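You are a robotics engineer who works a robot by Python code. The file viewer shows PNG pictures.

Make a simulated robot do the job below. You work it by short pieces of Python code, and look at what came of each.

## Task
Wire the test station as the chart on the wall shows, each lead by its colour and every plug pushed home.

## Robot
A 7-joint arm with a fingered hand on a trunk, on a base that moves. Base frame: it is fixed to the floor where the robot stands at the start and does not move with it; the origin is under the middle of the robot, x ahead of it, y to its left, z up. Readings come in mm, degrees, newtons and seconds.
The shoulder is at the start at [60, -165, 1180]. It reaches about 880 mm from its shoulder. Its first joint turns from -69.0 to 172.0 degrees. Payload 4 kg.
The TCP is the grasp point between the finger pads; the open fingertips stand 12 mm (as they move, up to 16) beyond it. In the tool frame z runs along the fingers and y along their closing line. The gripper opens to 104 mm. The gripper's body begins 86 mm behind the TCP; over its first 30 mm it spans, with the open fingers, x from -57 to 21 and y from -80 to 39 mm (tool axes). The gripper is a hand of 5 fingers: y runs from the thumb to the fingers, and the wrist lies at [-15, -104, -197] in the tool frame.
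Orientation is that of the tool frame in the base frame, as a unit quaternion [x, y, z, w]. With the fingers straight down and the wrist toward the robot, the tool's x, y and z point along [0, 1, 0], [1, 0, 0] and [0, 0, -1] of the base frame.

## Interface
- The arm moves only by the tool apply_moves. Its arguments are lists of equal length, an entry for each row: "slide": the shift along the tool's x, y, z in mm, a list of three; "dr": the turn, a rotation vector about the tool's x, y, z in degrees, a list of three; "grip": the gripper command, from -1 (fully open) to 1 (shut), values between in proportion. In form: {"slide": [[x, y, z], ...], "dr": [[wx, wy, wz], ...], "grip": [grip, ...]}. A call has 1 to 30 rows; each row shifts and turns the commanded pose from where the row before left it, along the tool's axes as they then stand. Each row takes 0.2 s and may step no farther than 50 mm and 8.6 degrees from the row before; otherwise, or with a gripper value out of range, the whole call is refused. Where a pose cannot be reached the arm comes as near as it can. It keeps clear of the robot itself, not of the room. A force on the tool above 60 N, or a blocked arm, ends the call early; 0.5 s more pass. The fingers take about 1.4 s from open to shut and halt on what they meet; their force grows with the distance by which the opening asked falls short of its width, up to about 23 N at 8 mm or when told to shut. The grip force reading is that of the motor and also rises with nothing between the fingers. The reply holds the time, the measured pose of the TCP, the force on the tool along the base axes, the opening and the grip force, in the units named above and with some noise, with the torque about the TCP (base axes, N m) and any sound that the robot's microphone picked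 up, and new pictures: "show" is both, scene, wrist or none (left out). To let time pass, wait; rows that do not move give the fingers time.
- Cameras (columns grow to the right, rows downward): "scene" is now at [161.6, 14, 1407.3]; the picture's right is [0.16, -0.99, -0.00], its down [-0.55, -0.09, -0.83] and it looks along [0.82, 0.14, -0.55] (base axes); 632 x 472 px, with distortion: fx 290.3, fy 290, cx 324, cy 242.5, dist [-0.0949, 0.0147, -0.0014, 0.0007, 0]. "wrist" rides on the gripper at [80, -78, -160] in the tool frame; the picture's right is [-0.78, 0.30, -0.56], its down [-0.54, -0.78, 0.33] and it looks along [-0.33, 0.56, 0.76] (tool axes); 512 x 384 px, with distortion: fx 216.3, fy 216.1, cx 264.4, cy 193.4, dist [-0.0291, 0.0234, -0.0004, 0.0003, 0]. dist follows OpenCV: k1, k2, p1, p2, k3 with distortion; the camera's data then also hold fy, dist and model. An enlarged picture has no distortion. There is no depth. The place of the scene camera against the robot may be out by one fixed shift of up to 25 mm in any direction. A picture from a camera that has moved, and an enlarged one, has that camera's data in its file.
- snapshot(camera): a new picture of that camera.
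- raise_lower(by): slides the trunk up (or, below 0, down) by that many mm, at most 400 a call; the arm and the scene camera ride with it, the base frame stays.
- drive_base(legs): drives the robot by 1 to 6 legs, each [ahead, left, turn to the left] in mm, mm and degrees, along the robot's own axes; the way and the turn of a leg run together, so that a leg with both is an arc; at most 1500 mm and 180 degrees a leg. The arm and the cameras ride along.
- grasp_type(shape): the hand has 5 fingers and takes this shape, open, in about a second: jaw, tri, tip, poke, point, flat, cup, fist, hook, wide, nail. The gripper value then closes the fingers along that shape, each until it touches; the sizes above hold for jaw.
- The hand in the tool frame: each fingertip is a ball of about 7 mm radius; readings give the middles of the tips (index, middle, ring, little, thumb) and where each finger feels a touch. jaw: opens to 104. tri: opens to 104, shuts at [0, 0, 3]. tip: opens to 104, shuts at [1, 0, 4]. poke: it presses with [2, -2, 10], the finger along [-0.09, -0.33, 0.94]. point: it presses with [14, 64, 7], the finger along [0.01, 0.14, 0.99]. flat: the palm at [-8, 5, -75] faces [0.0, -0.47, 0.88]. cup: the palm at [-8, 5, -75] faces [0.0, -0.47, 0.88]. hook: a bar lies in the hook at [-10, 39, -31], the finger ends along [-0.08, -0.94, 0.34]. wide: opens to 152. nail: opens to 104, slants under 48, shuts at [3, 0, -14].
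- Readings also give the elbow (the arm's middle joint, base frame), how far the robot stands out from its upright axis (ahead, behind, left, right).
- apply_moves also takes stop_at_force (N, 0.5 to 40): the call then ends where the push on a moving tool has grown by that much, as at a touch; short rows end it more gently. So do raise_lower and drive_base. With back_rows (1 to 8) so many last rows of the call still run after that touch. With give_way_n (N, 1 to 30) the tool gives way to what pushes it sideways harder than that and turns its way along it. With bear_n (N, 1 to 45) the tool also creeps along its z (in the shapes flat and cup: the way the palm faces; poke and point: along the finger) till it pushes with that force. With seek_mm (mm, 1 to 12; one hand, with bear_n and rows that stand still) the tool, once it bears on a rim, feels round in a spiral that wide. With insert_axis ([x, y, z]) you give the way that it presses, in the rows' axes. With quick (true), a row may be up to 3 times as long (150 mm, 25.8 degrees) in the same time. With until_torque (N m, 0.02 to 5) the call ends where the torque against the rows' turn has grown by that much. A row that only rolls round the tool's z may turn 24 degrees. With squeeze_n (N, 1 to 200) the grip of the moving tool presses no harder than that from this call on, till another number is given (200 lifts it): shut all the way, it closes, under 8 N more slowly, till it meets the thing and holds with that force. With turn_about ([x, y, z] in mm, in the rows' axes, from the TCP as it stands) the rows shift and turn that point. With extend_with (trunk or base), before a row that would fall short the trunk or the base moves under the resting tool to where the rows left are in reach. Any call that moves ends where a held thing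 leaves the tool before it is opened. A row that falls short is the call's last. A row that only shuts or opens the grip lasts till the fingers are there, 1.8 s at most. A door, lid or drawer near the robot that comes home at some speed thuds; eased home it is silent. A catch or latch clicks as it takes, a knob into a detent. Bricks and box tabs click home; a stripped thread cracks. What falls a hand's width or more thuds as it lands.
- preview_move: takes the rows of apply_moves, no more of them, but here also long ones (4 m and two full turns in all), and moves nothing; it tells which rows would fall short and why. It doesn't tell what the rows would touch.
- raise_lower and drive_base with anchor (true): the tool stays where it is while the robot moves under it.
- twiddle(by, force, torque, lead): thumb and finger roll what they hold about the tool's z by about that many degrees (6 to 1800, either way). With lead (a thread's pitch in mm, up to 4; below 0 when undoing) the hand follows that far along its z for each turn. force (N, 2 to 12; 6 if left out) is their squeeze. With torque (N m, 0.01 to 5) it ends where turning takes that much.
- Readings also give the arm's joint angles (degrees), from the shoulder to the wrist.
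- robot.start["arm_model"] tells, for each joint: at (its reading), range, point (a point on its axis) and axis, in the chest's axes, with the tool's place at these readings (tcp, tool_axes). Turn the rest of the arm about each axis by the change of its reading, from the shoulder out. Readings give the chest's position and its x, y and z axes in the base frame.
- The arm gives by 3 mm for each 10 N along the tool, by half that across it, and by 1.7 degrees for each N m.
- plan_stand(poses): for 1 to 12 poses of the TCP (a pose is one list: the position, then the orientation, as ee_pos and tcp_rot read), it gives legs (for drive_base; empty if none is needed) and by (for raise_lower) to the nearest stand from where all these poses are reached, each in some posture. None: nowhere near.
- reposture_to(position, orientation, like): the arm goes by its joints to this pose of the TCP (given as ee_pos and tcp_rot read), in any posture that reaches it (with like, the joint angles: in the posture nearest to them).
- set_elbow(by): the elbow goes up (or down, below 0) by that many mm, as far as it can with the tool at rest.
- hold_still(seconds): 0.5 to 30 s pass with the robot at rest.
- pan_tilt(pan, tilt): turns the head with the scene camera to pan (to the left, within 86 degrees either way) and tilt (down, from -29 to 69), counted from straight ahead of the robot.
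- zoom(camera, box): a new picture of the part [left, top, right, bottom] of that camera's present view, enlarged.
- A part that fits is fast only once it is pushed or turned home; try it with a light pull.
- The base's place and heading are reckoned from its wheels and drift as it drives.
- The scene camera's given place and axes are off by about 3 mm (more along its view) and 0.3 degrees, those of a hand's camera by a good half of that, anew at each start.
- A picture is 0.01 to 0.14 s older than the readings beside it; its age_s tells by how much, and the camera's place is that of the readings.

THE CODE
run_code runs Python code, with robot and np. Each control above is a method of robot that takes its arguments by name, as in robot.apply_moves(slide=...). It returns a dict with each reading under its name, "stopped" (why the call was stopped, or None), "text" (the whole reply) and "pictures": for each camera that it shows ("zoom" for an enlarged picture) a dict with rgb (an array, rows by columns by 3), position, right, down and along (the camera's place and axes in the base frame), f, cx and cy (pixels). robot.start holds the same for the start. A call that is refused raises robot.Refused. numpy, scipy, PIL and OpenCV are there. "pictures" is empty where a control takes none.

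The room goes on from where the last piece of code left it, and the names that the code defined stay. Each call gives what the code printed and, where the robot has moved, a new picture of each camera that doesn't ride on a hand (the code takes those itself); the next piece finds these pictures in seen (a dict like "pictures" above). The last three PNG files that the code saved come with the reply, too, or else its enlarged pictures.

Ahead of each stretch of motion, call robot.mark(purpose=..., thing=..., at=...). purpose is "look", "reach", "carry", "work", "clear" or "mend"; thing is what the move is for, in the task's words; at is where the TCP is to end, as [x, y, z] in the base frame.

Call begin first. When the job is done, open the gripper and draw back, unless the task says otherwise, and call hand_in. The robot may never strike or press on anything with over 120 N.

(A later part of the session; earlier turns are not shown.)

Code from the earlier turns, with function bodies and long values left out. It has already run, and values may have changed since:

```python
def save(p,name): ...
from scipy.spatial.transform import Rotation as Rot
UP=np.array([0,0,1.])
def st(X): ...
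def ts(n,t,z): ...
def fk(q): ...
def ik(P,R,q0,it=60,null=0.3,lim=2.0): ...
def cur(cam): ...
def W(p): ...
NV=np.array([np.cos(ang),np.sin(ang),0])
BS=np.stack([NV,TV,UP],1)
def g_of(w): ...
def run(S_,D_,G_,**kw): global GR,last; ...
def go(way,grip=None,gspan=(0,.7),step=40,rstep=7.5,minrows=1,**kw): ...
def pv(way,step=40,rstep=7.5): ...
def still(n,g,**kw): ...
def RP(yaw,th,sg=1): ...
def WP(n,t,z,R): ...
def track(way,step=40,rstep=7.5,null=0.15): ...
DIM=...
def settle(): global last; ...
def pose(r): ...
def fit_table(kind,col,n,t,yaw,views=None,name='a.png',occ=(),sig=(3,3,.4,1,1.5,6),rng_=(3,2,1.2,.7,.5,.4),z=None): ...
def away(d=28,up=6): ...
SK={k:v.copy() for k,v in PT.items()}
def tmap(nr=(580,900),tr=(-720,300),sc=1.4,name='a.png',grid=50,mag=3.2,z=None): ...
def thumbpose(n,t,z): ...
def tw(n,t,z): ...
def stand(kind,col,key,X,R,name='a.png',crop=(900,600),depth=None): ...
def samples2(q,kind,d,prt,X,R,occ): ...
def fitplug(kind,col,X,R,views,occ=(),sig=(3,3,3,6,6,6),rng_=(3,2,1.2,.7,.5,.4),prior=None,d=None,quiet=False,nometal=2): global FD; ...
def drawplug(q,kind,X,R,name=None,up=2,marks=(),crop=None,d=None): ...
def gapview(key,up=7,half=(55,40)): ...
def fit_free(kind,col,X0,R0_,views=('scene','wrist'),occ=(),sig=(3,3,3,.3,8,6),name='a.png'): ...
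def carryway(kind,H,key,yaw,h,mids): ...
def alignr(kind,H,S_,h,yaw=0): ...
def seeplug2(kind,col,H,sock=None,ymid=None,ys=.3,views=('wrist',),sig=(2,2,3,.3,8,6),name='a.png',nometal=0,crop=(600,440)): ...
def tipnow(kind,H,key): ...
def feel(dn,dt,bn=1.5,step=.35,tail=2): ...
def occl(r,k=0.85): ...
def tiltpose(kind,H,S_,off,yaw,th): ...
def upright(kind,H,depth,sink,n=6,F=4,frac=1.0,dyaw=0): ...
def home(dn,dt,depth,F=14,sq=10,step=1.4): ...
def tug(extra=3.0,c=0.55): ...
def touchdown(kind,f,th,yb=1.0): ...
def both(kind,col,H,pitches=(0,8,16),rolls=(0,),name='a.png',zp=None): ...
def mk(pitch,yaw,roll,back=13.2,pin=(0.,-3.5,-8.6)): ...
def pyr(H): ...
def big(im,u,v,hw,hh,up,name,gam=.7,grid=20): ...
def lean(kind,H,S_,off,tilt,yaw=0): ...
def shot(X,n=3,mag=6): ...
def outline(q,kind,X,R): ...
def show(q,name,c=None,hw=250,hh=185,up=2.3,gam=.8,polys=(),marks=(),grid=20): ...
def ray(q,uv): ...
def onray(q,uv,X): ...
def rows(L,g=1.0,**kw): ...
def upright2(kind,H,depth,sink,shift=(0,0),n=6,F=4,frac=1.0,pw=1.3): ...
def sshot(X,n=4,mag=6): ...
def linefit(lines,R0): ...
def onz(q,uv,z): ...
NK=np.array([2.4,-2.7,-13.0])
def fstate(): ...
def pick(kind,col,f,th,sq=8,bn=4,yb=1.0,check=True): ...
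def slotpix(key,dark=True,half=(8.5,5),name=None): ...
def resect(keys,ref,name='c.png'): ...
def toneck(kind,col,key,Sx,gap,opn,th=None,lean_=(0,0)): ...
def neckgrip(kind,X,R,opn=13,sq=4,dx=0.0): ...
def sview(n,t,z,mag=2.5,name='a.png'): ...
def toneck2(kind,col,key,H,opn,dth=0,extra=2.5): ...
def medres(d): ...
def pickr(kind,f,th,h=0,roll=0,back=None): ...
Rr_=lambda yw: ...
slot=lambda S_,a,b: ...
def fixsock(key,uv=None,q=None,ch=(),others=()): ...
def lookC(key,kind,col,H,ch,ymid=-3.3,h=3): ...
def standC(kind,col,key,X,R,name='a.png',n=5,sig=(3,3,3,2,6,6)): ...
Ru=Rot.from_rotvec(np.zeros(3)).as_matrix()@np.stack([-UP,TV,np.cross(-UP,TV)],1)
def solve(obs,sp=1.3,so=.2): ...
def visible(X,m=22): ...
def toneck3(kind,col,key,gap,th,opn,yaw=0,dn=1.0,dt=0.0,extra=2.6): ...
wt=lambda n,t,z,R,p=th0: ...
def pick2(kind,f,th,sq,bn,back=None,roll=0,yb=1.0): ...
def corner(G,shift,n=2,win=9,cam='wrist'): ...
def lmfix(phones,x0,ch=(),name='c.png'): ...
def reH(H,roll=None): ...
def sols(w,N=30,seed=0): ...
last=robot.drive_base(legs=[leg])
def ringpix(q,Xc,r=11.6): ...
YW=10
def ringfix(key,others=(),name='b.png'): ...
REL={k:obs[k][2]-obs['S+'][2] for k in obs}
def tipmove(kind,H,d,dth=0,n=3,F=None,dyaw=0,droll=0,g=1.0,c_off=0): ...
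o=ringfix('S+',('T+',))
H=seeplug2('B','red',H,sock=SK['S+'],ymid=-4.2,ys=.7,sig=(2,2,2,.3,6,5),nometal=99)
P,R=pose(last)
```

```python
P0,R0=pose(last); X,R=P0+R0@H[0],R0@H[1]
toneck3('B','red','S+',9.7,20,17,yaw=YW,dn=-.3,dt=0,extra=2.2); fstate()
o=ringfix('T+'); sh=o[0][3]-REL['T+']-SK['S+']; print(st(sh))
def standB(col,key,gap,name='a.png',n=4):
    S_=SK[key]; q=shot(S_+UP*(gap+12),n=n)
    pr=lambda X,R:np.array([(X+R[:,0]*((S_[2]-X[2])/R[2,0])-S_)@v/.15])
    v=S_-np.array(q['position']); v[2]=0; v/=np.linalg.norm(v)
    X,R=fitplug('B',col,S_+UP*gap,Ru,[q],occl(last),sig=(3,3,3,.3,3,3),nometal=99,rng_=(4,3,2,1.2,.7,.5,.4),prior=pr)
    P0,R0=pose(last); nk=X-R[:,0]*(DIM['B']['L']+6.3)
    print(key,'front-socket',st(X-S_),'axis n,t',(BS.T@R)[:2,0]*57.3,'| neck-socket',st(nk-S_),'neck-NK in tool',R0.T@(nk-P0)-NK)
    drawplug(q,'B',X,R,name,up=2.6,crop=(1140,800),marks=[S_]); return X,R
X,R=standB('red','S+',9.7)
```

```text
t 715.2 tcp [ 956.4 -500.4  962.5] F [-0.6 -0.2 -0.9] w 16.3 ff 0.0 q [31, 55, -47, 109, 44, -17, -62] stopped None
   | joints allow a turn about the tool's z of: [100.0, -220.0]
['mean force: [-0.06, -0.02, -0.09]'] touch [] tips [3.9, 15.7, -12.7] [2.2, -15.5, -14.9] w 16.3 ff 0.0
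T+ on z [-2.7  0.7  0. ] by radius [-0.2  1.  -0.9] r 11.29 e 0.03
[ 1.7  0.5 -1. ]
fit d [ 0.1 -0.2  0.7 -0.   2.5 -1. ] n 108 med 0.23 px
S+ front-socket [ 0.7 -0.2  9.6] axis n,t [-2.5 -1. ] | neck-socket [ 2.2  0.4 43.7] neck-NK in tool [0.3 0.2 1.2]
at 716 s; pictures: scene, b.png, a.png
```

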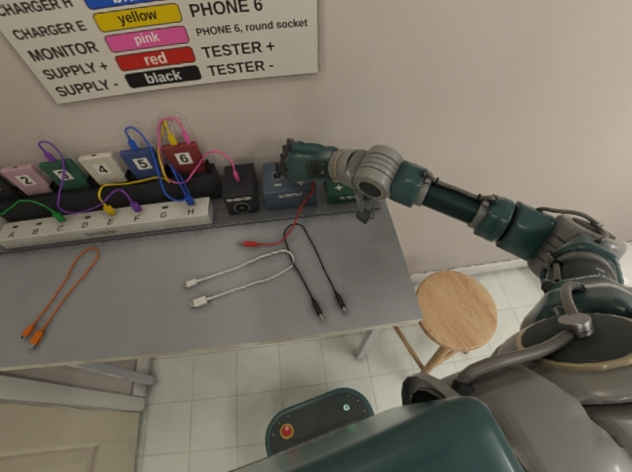

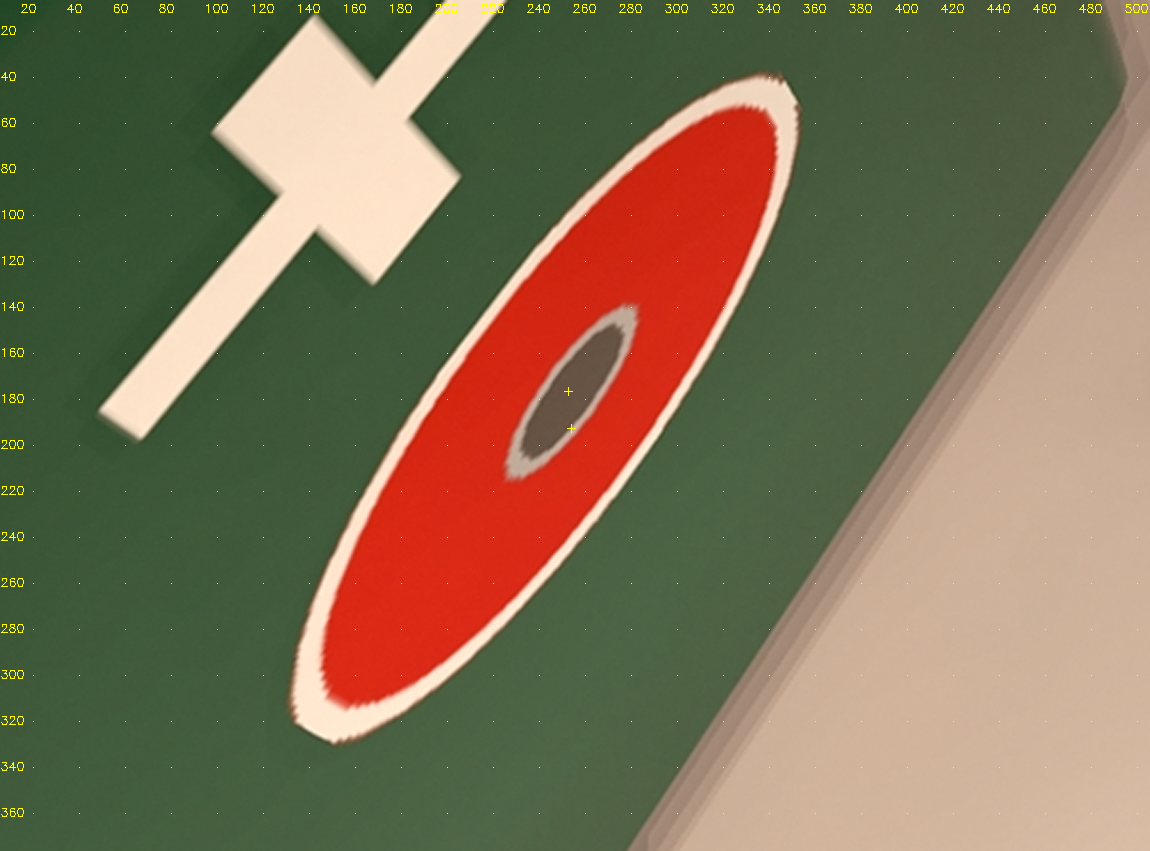

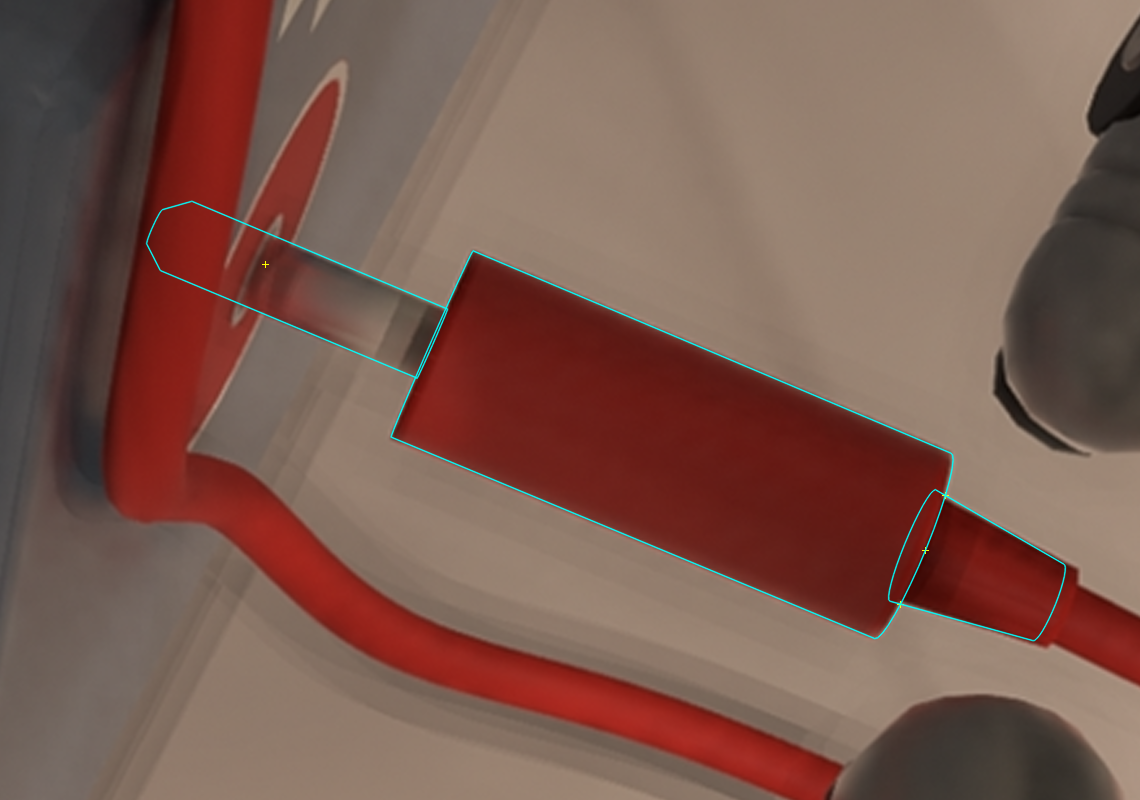

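```python
robot.mark(purpose='work',thing='red plug in SUPPLY +',at=(pose(last)[0]-UP*12).tolist())
neckgrip('B',X,R,opn=14,sq=4,dx=-0.8)
r=home(-1.0,-.2,21,F=14,sq=7,step=1.7); settle(); fstate()
X,R=standB('red','S+',0.6)
```

```text
shift in tool [-0.5  0.2  1.2]
t 717.4 tcp [ 956.5 -501.2  963.5] F [-0.9 -0.2  1.9] w 0.0 ff 3.4 q [31, 55, -47, 108, 44, -17, -62] stopped None
   | touch: [[4.6, 1.1, -11.0], -, -, -, [2.3, -5.2, -12.2]]
   | joints allow a turn about the tool's z of: [100.0, -220.0]
['mean force: [-0.4, 0.77, 0.76]'] touch [[4.0, 1.5, -11.1], [2.2, -4.9, -12.1]] tips [3.4, 5.5, -12.9] [2.8, -10.8, -15.8] w 0.4 ff 3.6
t 721.3 tcp [ 956.  -500.1  953.1] F [-1.7  1.1  1.3] w 0.3 ff 5.0 q [30, 55, -48, 108, 43, -15, -62] stopped stopped in row 14: the force on the tool changed by as much as was asked; the commanded pose now lies on the row's line, as far along as the tool got
   | touch: [[5.1, 0.1, -10.7], -, -, -, [2.1, -4.0, -12.7]]
   | joints allow a turn about the tool's z of: [110.0, -220.0]
   | heard: snap
   | stopped in row 14: the force on the tool changed by as much as was asked; the commanded pose now lies on the row's line, as far along as the tool got
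['mean force: [-0.91, 0.44, 2.25]'] touch [[5.3, 1.5, -10.7], [2.6, -4.4, -12.6]] tips [4.3, 5.1, -12.5] [2.8, -10.8, -15.8] w 0.3 ff 5.7
fit d [ 1.9 -0.9  0.7 -0.  -1.3  2.5] n 77 med 0.18 px
S+ front-socket [ 0.7 -0.9 -1.3] axis n,t [1.3 2.5] | neck-socket [-0.1 -2.4 32.8] neck-NK in tool [ 2.6 -2.2 -0.4]
at 722 s; pictures: scene, a.png
```

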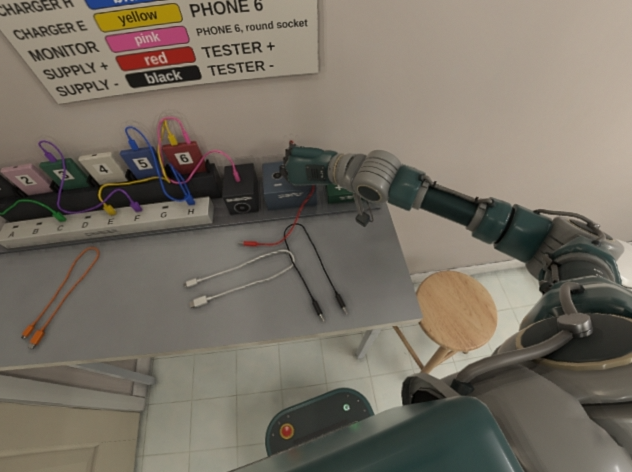

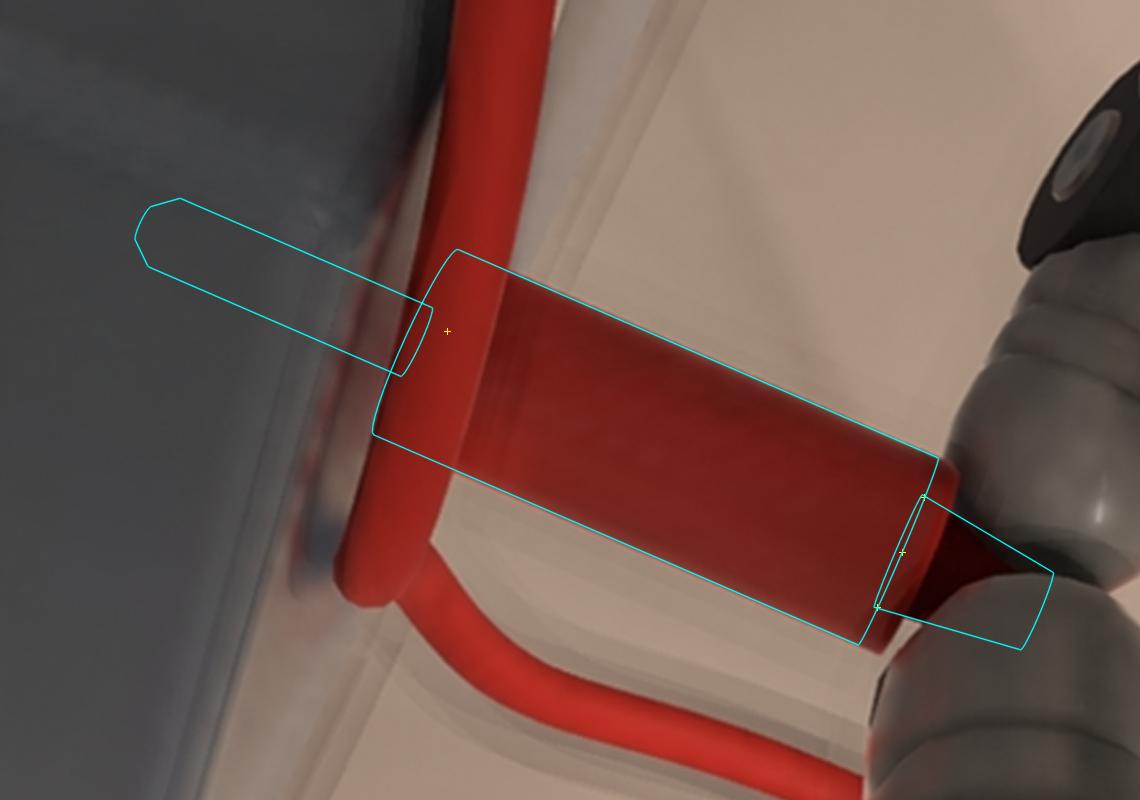

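```python
r=rows([(0,0,1.2)]*3,stop_at_force=5.5); fstate()
robot.mark(purpose='clear',thing='red plug in SUPPLY +',at=away(45,10)[0].tolist())
still(2,g_of(19))
X,R=standB('red','S+',0.0)
fU=fit_table('B','red',803.3,-363.4,74,sig=(4,4,.4,.3,2,8),name='b.png')
tmap((600,900),(-620,-220),sc=3,name='c.png',grid=20,mag=5)
```

```text
t 722.7 tcp [ 955.6 -500.1  953.4] F [-1.3  1.4 -0.3] w 0.0 ff 5.2 q [30, 55, -47, 108, 43, -16, -62] stopped None
   | touch: [[4.2, 0.8, -12.4], -, -, -, [2.8, -3.8, -12.7]]
   | joints allow a turn about the tool's z of: [100.0, -220.0]
[] touch [[4.2, 0.8, -12.4], [2.8, -3.8, -12.7]] tips [4.3, 5.1, -12.5] [2.8, -10.8, -15.8] w 0.0 ff 5.2
t 724.0 tcp [ 956.5 -500.2  956.1] F [ 1.  -0.2  0.2] w 18.8 ff 0.0 q [31, 55, -47, 108, 43, -16, -62] stopped None
   | mean force: [-0.58, 0.16, -1.13]
   | joints allow a turn about the tool's z of: [100.0, -220.0]
fit d [-0.3 -0.6  0.4 -0.  -2.   2.2] n 104 med 0.20 px
S+ front-socket [ 0.4 -0.6  0.3] axis n,t [2.  2.2] | neck-socket [-0.8 -1.9 34.4] neck-NK in tool [ 4.3 -1.7 -1. ]
fit d [ 1.9 -2.6  0.  -0.  -2.6 -5.1] n 54 med 0.42 px
red B [ 806.3 -362.3  856.7] yaw 68.9 pitch 2.5 roll 0.1
at 724 s; pictures: scene, a.png, b.png, c.png
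```

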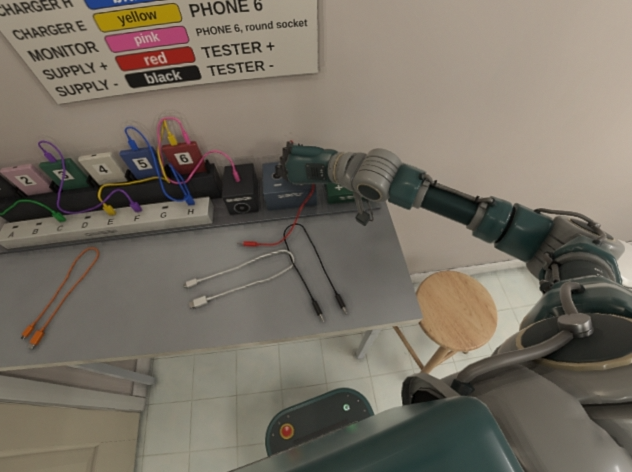

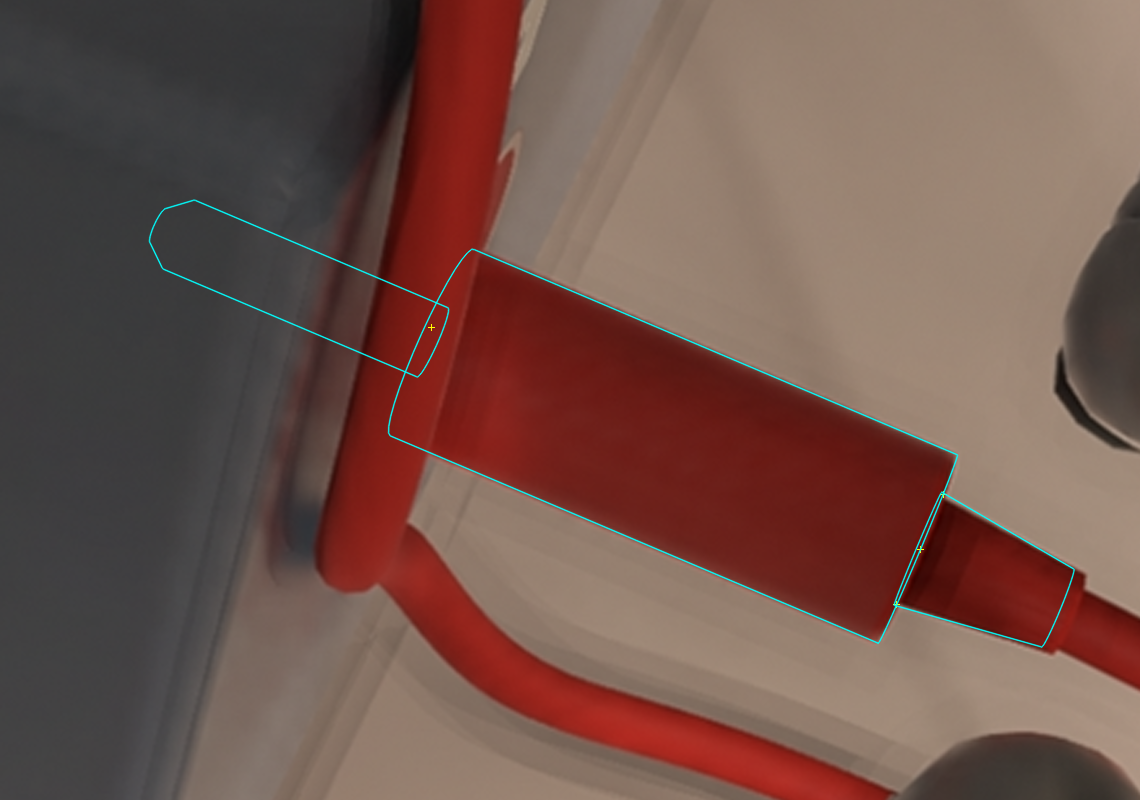

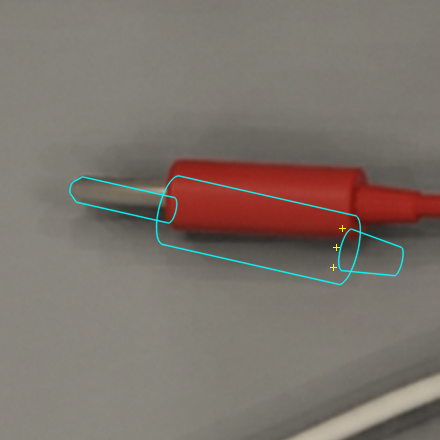

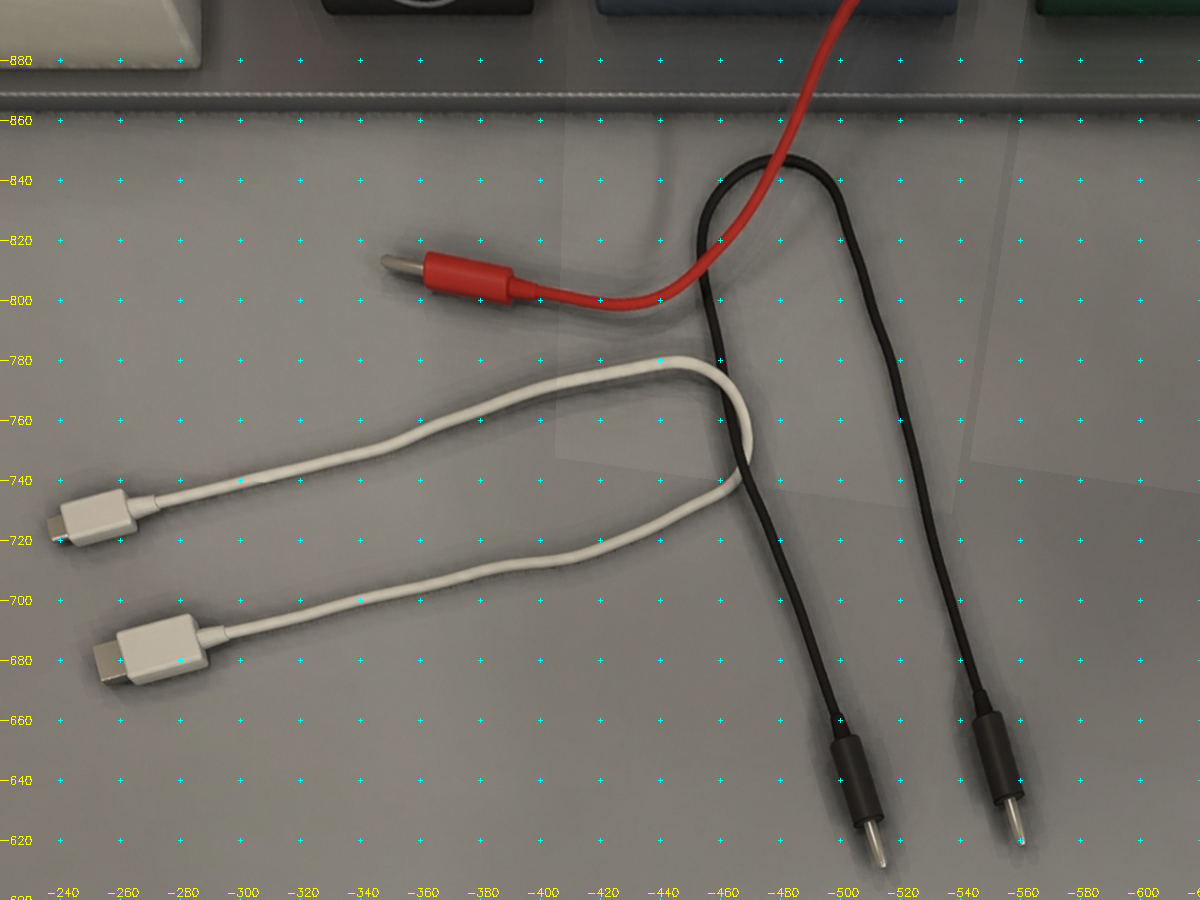

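```python
fU=fit_table('B','red',809.8,-362.3,80,sig=(3,3,.4,.3,2,6))
w=pickr('B',fU,4,32,roll=7,back=15); P,R=pose(last)
mid=lambda R0,R1,f:R0@Rot.from_rotvec(Rot.from_matrix(R0.T@R1).as_rotvec()*f).as_matrix()
way=[away(42,14),(ts(850,-460,990),mid(R,w[1],.3)),(ts(812,-395,945),mid(R,w[1],.8)),w]
Hn=(np.array([17,-4.2,-10.8]),mk(4,0,0)[1])
way2=[WP(800,-400,960,RP(90,2)),WP(800,-520,1040,RP(170,-20)),tiltpose('B',Hn,SK['T+'],(-10,-8,26),45,42),tiltpose('B',Hn,SK['T+'],(0,0,-6),45,6)]
track(way+way2); pv(way+way2)
```

```text
fit d [-0.9  0.6 -0.  -0.  -1.1 -0.8] n 170 med 0.26 px
red B [ 809.1 -363.1  856.6] yaw 79.2 pitch 1.1 roll 0.0
0 [ 956. -500.  956.] [ 31.  55. -48. 107.  44. -15. -62.] e0 0 wr [ 798. -635. 1038.] el [ 591. -879. 1055.]
3 [ 889. -496.  979.] [ 12.  49. -28. 124.  26. -33. -45.] e0 0 wr [ 721. -615. 1066.] el [ 535. -869. 1002.]
6 [ 856. -467.  989.] [ 10.  28. -24. 132.   8. -59. -30.] e0 0 wr [ 677. -551. 1094.] el [ 518. -775.  928.]
9 [ 836. -443.  987.] [ 12.  12. -27. 132.  -8. -77. -16.] e0 0 wr [ 660. -494. 1115.] el [ 515. -684.  901.]
12 [ 823. -419.  973.] [ 14.   1. -30. 127. -20. -90.  -2.] e0 0 wr [ 663. -445. 1127.] el [ 517. -617.  900.]
15 [ 813. -398.  950.] [ 17.  -6. -29. 121. -25. -99.  15.] e0 0 wr [ 682. -411. 1131.] el [ 519. -572.  907.]
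18 [ 807. -382.  890.] [  15.   -8.  -27.  111.  -23. -101.   35.] e0 0 wr [ 710. -393. 1091.] el [ 509. -561.  906.]
21 [ 802. -402.  946.] [  20.   -3.  -27.  120.  -16. -109.   32.] e0 0 wr [ 698. -424. 1142.] el [ 542. -584.  912.]
24 [ 798. -438.  984.] [  24.    8.  -25.  129.    3. -110.   18.] e0 0 wr [ 691. -483. 1175.] el [ 576. -645.  924.]
27 [ 796. -475. 1010.] [  31.   29.  -26.  134.   32. -101.   13.] e0 0 wr [ 697. -542. 1199.] el [ 617. -756.  974.]
30 [ 800. -505. 1024.] [ 37.  48. -30. 133.  55. -84.  -0.] e0 0 wr [ 715. -590. 1213.] el [ 621. -849. 1049.]
33 [ 816. -524. 1025.] [ 39.  59. -32. 127.  72. -69. -28.] e0 0 wr [ 745. -628. 1210.] el [ 605. -891. 1090.]
36 [ 879. -550.  990.] [ 34.  60. -31. 110.  92. -58. -74.] e0 0 wr [ 818. -687. 1157.] el [ 589. -900. 1087.]
39 [ 942. -574.  946.] [  35.   50.  -28.   85.  105.  -71. -119.] e0 0 wr [ 905. -736. 1096.] el [ 612. -859. 1051.]
42 [ 951. -580.  926.] [  28.   43.  -16.   77.  109.  -77. -146.] e0 0 wr [ 910. -769. 1038.] el [ 597. -834. 1010.]
45 [ 950. -582.  916.] [  20.   29.    5.   71.  108.  -84. -168.] e0 0 wr [ 888. -791.  963.] el [ 568. -779.  953.]
46 [ 950. -582.  916.] [  22.   17.   21.   70.   93.  -96. -170.] e0 0 wr [ 887. -793.  952.] el [ 576. -716.  933.]
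30 rows: every row is in reach
fingertips at the last pose, as now bent (base frame): [[1054.0, -297.0, 914.0], [1056.0, -336.0, 930.0], [1056.0, -343.0, 947.0], [1055.0, -347.0, 959.0], [1083.0, -315.0, 915.0]]
at 724 s; pictures: scene, a.png
```

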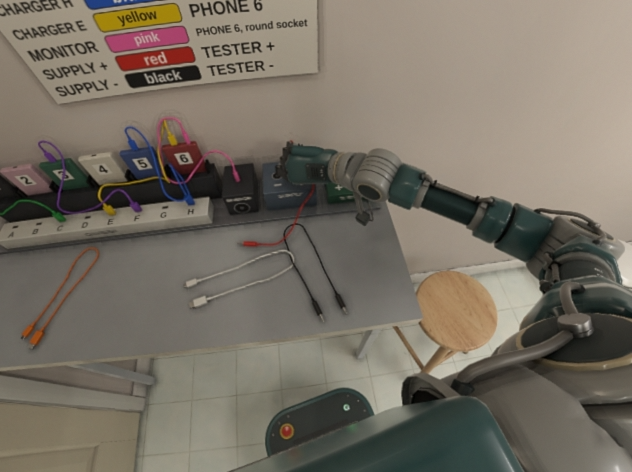

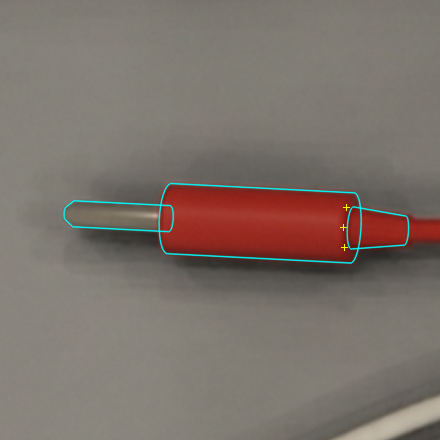

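```python
c=np.array(last['chest position']); Rc=np.array(last['chest axes']).T
def sols(w,N=40,seed=0,neg=True):
    rg=np.random.default_rng(seed); out=[]
    for i in range(N):
        q0=np.array([rg.uniform(0,90),rg.uniform(5,90),rg.uniform(-100,20),rg.uniform(40,120),rg.uniform(-20,130),rg.uniform(-90,-10),rg.uniform(-150,20)])
        q,e,er=ik(Rc.T@(w[0]-c),Rc.T@w[1],q0,it=60,null=0.0)
        if e<1 and er<1 and q[5]<0:
            ps=fk(q)[2]@Rc.T+c; out.append((st(ps[3]).round(0),q.round(0)))
    out.sort(key=lambda o:o[0][2])
    for o in out[::max(1,len(out)//5)]: print('  el',o[0],o[1])
for k,yw,th in [('T+',33,8),('T+',25,15),('T-',15,8),('T-',22,8),('S-',-25,9)]:
    w_=tiltpose('B',Hn,SK[k],(0,0,-7),yw,th); print(k,yw,th,'cam',st(w_[0]+w_[1]@np.array([80,-78,-160.])).round(0)); sols(w_)
```

```text
T+ 33 8 cam [ 854. -740.  857.]
  el [ 546. -678.  912.] [  18.    9.   29.   82.   83.  -90. -163.]
  el [ 532. -739.  920.] [  13.   20.   16.   82.   96.  -77. -163.]
  el [ 529. -776.  933.] [  12.   27.    8.   82.  105.  -70. -165.]
  el [ 529. -791.  940.] [  11.   30.    4.   82.  109.  -67. -166.]
  el [ 529. -804.  948.] [  11.   33.    1.   82.  113.  -64. -167.]
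  el [ 532. -828.  965.] [  11.   38.   -6.   82.  120.  -59. -170.]
T+ 25 15 cam [ 833. -727.  877.]
  el [ 528. -688.  906.] [  14.   11.   24.   89.   78.  -80. -151.]
  el [ 520. -739.  915.] [  11.   20.   14.   89.   87.  -70. -150.]
  el [ 517. -780.  931.] [   9.   27.    7.   89.   95.  -61. -150.]
  el [ 526. -847.  977.] [  10.   42.  -10.   89.  113.  -46. -155.]
  el [ 538. -876. 1010.] [  13.   50.  -21.   89.  126.  -39. -161.]
  el [ 551. -894. 1041.] [  18.   56.  -32.   89.  140.  -33. -170.]
T- 15 8 cam [ 813. -757.  858.]
  el [ 510. -658.  897.] [  12.    4.   36.   92.   77.  -79. -159.]
  el [ 480. -763.  913.] [   3.   22.   17.   92.   96.  -58. -158.]
  el [ 478. -785.  923.] [   2.   26.   14.   92.  100.  -54. -159.]
  el [ 480. -840.  956.] [  -0.   38.    3.   92.  115.  -42. -164.]
  el [ 483. -852.  966.] [  -0.   41.   -0.   92.  119.  -39. -166.]
T- 22 8 cam [ 827. -772.  858.]
  el [ 526. -678.  904.] [  14.    8.   35.   87.   81.  -85. -161.]
  el [ 501. -757.  916.] [   7.   22.   20.   87.   97.  -69. -161.]
  el [ 496. -789.  929.] [   5.   28.   14.   87.  104.  -62. -162.]
  el [ 495. -818.  945.] [   4.   34.    7.   87.  112.  -56. -165.]
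  el [ 496. -834.  956.] [   3.   37.    4.   87.  116.  -53. -166.]
  el [ 498. -850.  969.] [   3.   41.   -0.   87.  122.  -49. -169.]
S- -25 9 cam [ 772. -456.  890.]
  el [ 468. -606.  889.] [  6.  -3. -14. 105. -28. -32. -60.]
  el [ 454. -574.  892.] [  5.  -9.  -9. 105. -23. -29. -71.]
  el [ 436. -523.  905.] [  4. -19.  -1. 105. -11. -26. -93.]
  el [ 571. -737.  937.] [ 22.  24. -44. 105. -37. -51. -17.]
  el [ 638. -774. 1002.] [ 39.  35. -67. 105. -33. -62.   1.]
at 724 s; pictures: none, as the robot has not moved
```

```python
w=pickr('B',fU,8,30,roll=7,back=15); P,R=pose(last)
robot.mark(purpose='reach',thing='red lead, second plug',at=pickr('B',fU,8,0,roll=7,back=15)[0].tolist())
way=[away(42,14),(ts(855,-460,990),mid(R,w[1],.3)),(ts(815,-395,945),mid(R,w[1],.8)),w]
go(way,grip=g_of(18),gspan=(.3,.8)); settle(); print('elbow',st(last['elbow']))
fU2=fit_table('B','red',*fU,views=['wrist'],occ=occl(last),sig=(3,3,.4,.3,1.5,6)); save(cur('wrist'),'b.png')
sview(930,-520,920,2.6,'c.png')
```

```text
t 728.2 tcp [ 805.5 -378.2  874.6] F [ 0.5 -0.2  0.1] w 18.0 ff 0.2 q [18, 0, -31, 111, -10, -102, 52] stopped None
   | joints allow a turn about the tool's z of: [30.0, -250.0]
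   rows 19 err [-1.1 -0.   0.8] [-0.2  0.3 -0.1]
elbow [ 537.5 -603.2  906.4]
fit d [ 0.7  1.   0.3  0.   2.7 -1.7] n 126 med 0.28 px
red B [ 808.2 -362.2  856.9] yaw 77.5 pitch -2.7 roll -0.0
at 729 s; pictures: scene, a.png, b.png, c.png
```

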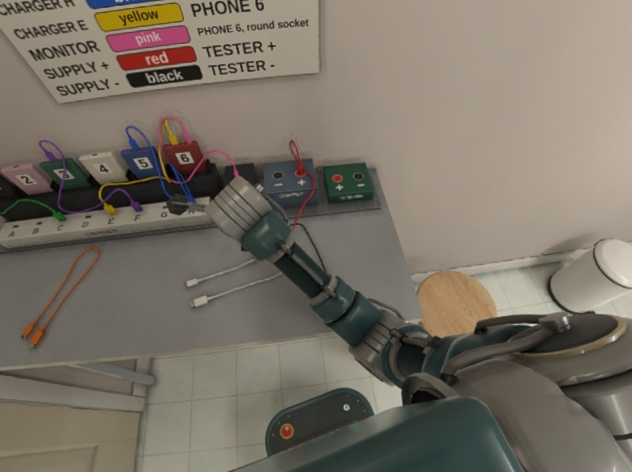

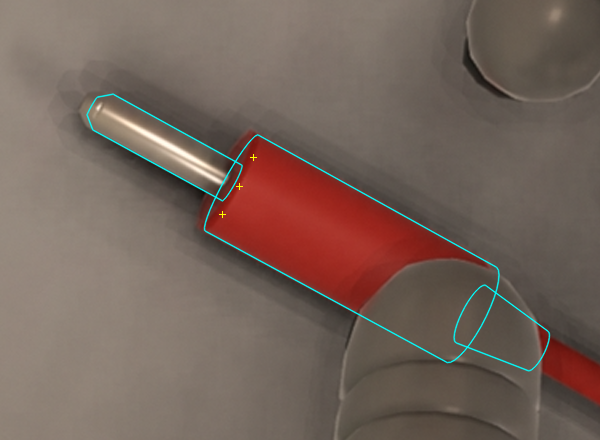

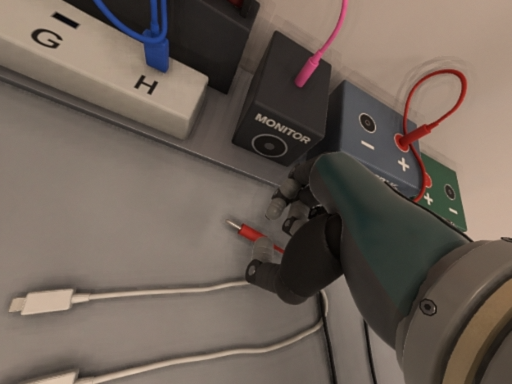

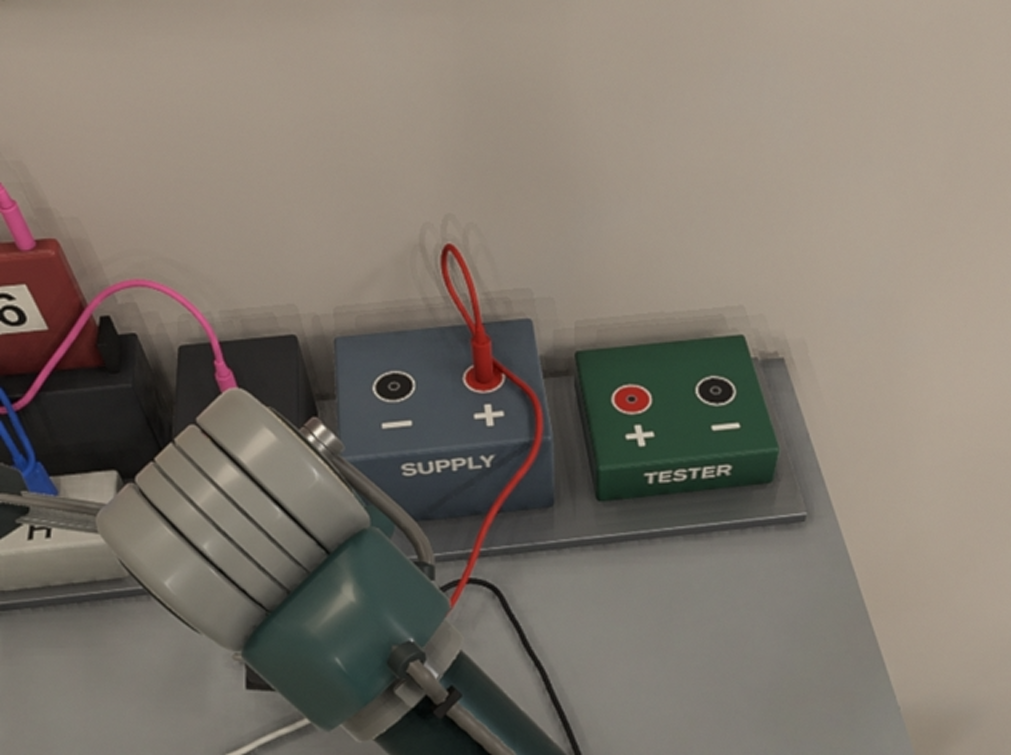

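```python
fU=(808.6,-362.0,78.5)
ok=pick2('B',fU,8,6,2.5,back=15,roll=7); print('elbow',st(last['elbow']))
if ok:
    robot.mark(purpose='carry',thing='red plug to TESTER +',at=(SK['T+']+UP*35+NV*12).tolist())
    rows([(0,0,5),(0,0,8),(0,0,8),(0,-2,10),(0,-4,12),(0,-3,8)]); fstate()
    H=seeplug2('B','red',(np.array([17,-4.2,-9.8]),mk(7,0,0)[1]),ymid=-4.2,ys=.7,sig=(3,2,2,.3,6,5)); print(pyr(H))
```

```text
t 730.1 tcp [ 807.6 -378.9  849.1] F [ 0.1 -0.3  0.5] w 18.0 ff 0.0 q [19, 6, -36, 109, -6, -99, 60] stopped None
   | joints allow a turn about the tool's z of: [30.0, -250.0]
   rows 2 err [ 0.7 -1.6  0.4] [ 0.2 -0.1  0. ]
t 731.6 tcp [ 808.  -378.3  845.3] F [-0.3  0.2  1.2] w 18.0 ff 0.1 q [22, 10, -40, 108, -2, -98, 65] stopped stopped in row 5: the force on the tool changed by as much as was asked; the commanded pose now lies on the row's line, as far along as the tool got
   | touch: [[2.6, 19.0, -6.8], -, -, -, -]
   | joints allow a turn about the tool's z of: [30.0, -250.0]
   | stopped in row 5: the force on the tool changed by as much as was asked; the commanded pose now lies on the row's line, as far along as the tool got
touch after descent [[2.6, 19.0, -6.8], None, None, None, None] pin [ 807.6 -377.9  860.1]
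t 733.6 tcp [ 807.1 -379.1  843.5] F [ 0.1 -0.5  3.8] w 5.3 ff 5.6 q [22, 10, -40, 108, -2, -98, 65] stopped None
   | mean force: [0.2, 0.45, 3.21]
   | touch: [[1.7, 2.9, -10.7], -, -, -, [1.4, -7.3, -12.9]]
   | joints allow a turn about the tool's z of: [30.0, -250.0]
['mean force: [0.2, 0.45, 3.21]'] touch [[1.7, 2.9, -10.7], [1.4, -7.3, -12.9]] tips [3.2, 7.3, -14.0] [3.3, -12.4, -15.8] w 5.3 ff 5.6
elbow [ 562.6 -654.1  917.3]
t 735.2 tcp [ 808.2 -387.   893.4] F [ 0.9 -0.2  0.3] w 4.8 ff 6.2 q [29, 14, -43, 113, 5, -106, 69] stopped None
   | touch: [[2.5, 2.4, -11.0], -, -, -, [1.7, -6.9, -12.8]]
   | joints allow a turn about the tool's z of: [10.0, -250.0]
[] touch [[2.5, 2.4, -11.0], [1.7, -6.9, -12.8]] tips [3.2, 7.3, -14.0] [3.1, -12.2, -14.6] w 4.8 ff 6.2
fit d [ 1.9  0.2  0.8 -0.  -2.5  1. ] n 139 med 0.17 px
in tool [18.8 -4.  -8.7] at pinch [  2.1  -4.3 -11.5] axis [56.5  1.   9.5] tip in tool [34.3 -3.7 -6.1] | tip [ 811.9 -354.1  904.8] axis n,t deg [11.2 56.2] 
[9.5 1.  0. ]
at 735 s; pictures: scene, a.png
```

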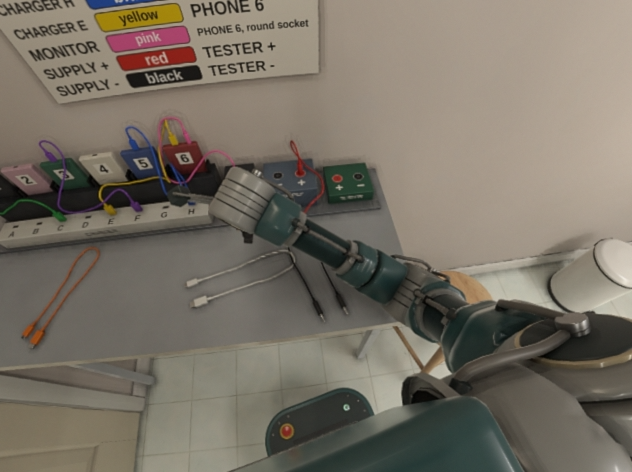

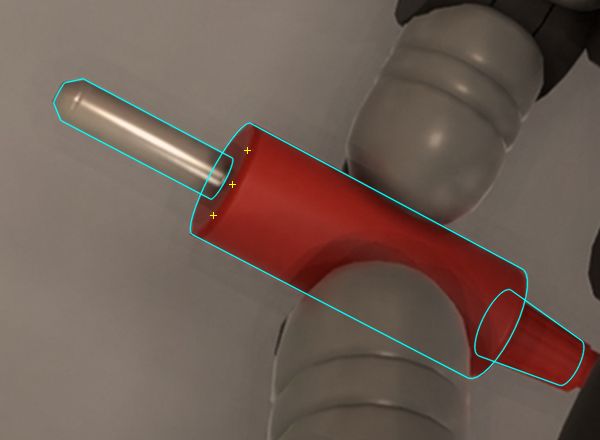

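```python
YW=24
way=[WP(800,-430,970,RP(100,2)),WP(810,-545,1030,RP(175,-22)),tiltpose('B',H,SK['T+'],(-10,-4,26),YW,44)]
pv(way); go(way,step=34,rstep=7); settle(); fstate(); print('elbow',st(last['elbow']))
H=seeplug2('B','red',H,sock=SK['T+'],ymid=-4.2,ys=.7,sig=(2,2,2,.3,6,5)); print(pyr(H))
o=ringfix('T+',('T-',)); save(cur('wrist'),'c.png')
```

```text
19 rows: every row is in reach
fingertips at the last pose, as now bent (base frame): [[1067.0, -295.0, 945.0], [1055.0, -318.0, 985.0], [1062.0, -316.0, 1001.0], [1067.0, -313.0, 1013.0], [1080.0, -311.0, 946.0]]
t 739.7 tcp [ 956.2 -583.1  937.3] F [0.4 0.3 0.6] w 4.8 ff 6.3 q [28, 51, -24, 92, 96, -59, -109] stopped None
   | touch: [[2.3, 3.0, -9.8], -, -, -, [2.1, -7.4, -12.4]]
   | joints allow a turn about the tool's z of: [60.0, -190.0]
   rows 20 err [-2.2 -0.1  0.5] [-0.1 -0.1 -0. ]
['mean force: [0.05, -0.04, -0.38]'] touch [[2.4, 3.0, -9.7], [2.7, -7.2, -11.8]] tips [3.2, 7.3, -14.0] [3.1, -12.2, -14.6] w 4.8 ff 6.3
elbow [ 589.2 -863.5 1045.7]
fit d [ 0.2 -0.  -0.1 -0.   0.6  0. ] n 137 med 0.30 px
in tool [19.  -4.  -8.8] at pinch [  2.6  -4.3 -11.3] axis [56.6  1.   8.9] tip in tool [34.5 -3.7 -6.3] | tip [ 931.2 -597.7  916.6] axis n,t deg [-30.5 -12.6] ('tip-socket', array([-12.8,  -3.8,  26.2]))
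[ 8.9  1.  -0. ]
T+ on z [-1.   0.8  0. ] by radius [-0.9  0.9 -0.1] r 11.47 e 0.02
T- on z [-1.   0.5  0. ] by radius [-0.5  0.8 -0.4] r 11.43 e 0.03
at 740 s; pictures: scene, a.png, b.png, c.png
```

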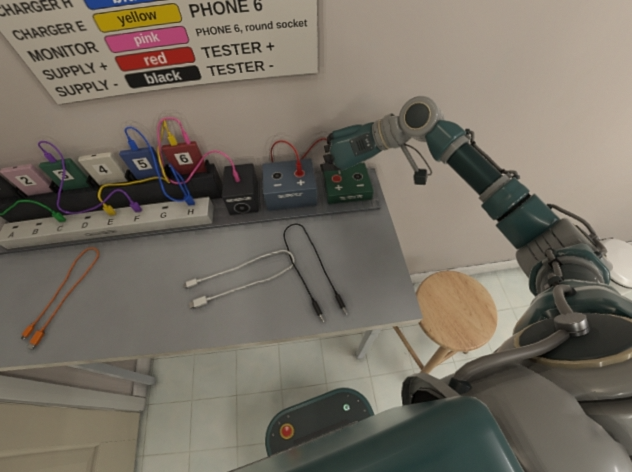

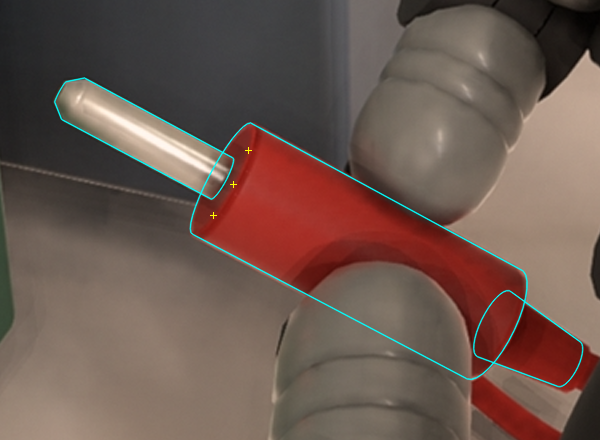

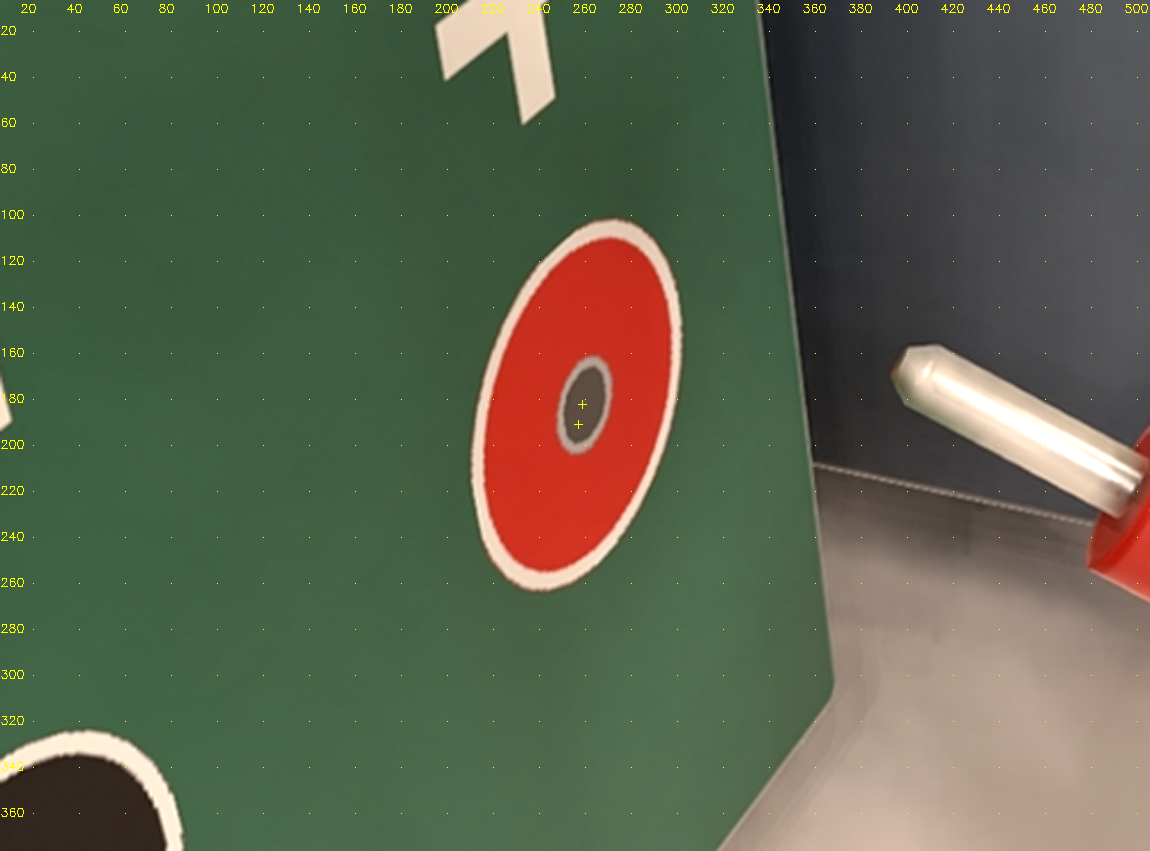

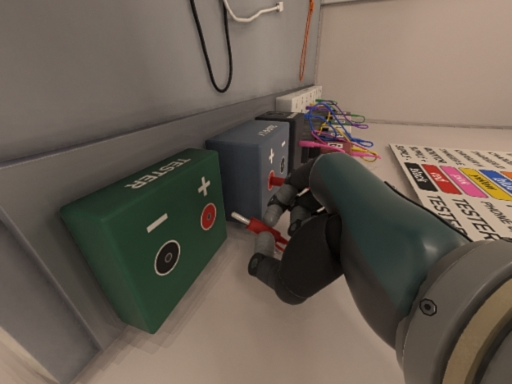

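```python
SK['T+']=SK['T+']+ts(-.9,.8,0); SK['T-']=SK['T-']+ts(-.9,.6,0)
go([tiltpose('B',H,SK['T+'],(0,0,3),YW,30)],step=12,rstep=5); settle()
H=seeplug2('B','red',H,sock=SK['T+'],ymid=-4.2,ys=.7,sig=(2,2,2,.3,6,5)); print(pyr(H))
o=ringfix('T+',('T-',))
```

```text
t 741.6 tcp [ 961.7 -582.3  919.9] F [-0.4  0.1  0.2] w 4.8 ff 6.0 q [18, 48, -17, 92, 101, -49, -128] stopped None
   | touch: [[2.7, 2.8, -9.9], -, -, -, [1.6, -7.4, -12.1]]
   | joints allow a turn about the tool's z of: [190.0, -210.0]
   rows 3 err [-0.7 -1.8 -0.3] [ 0.1 -0.1 -0.1]
fit d [ 0.1 -0.1 -0.2 -0.   0.4 -0.4] n 138 med 0.28 px
in tool [19.1 -4.1 -8.9] at pinch [  2.   -4.3 -11.5] axis [56.7  0.7  8.5] tip in tool [34.6 -3.9 -6.6] | tip [ 942.6 -594.8  893.4] axis n,t deg [-19.4  -7.8] ('tip-socket', array([-0.5, -1.7,  2.9]))
[ 8.5  0.7 -0.1]
T+ on z [-1.6 -3.   0. ] by radius [-0.1 -1.2 -0.5] r 11.32 e 0.03
T- on z [-2.2 -2.9  0. ] by radius [ 0.4 -0.9 -0.9] r 11.20 e 0.03
at 742 s; pictures: scene, a.png, b.png
```

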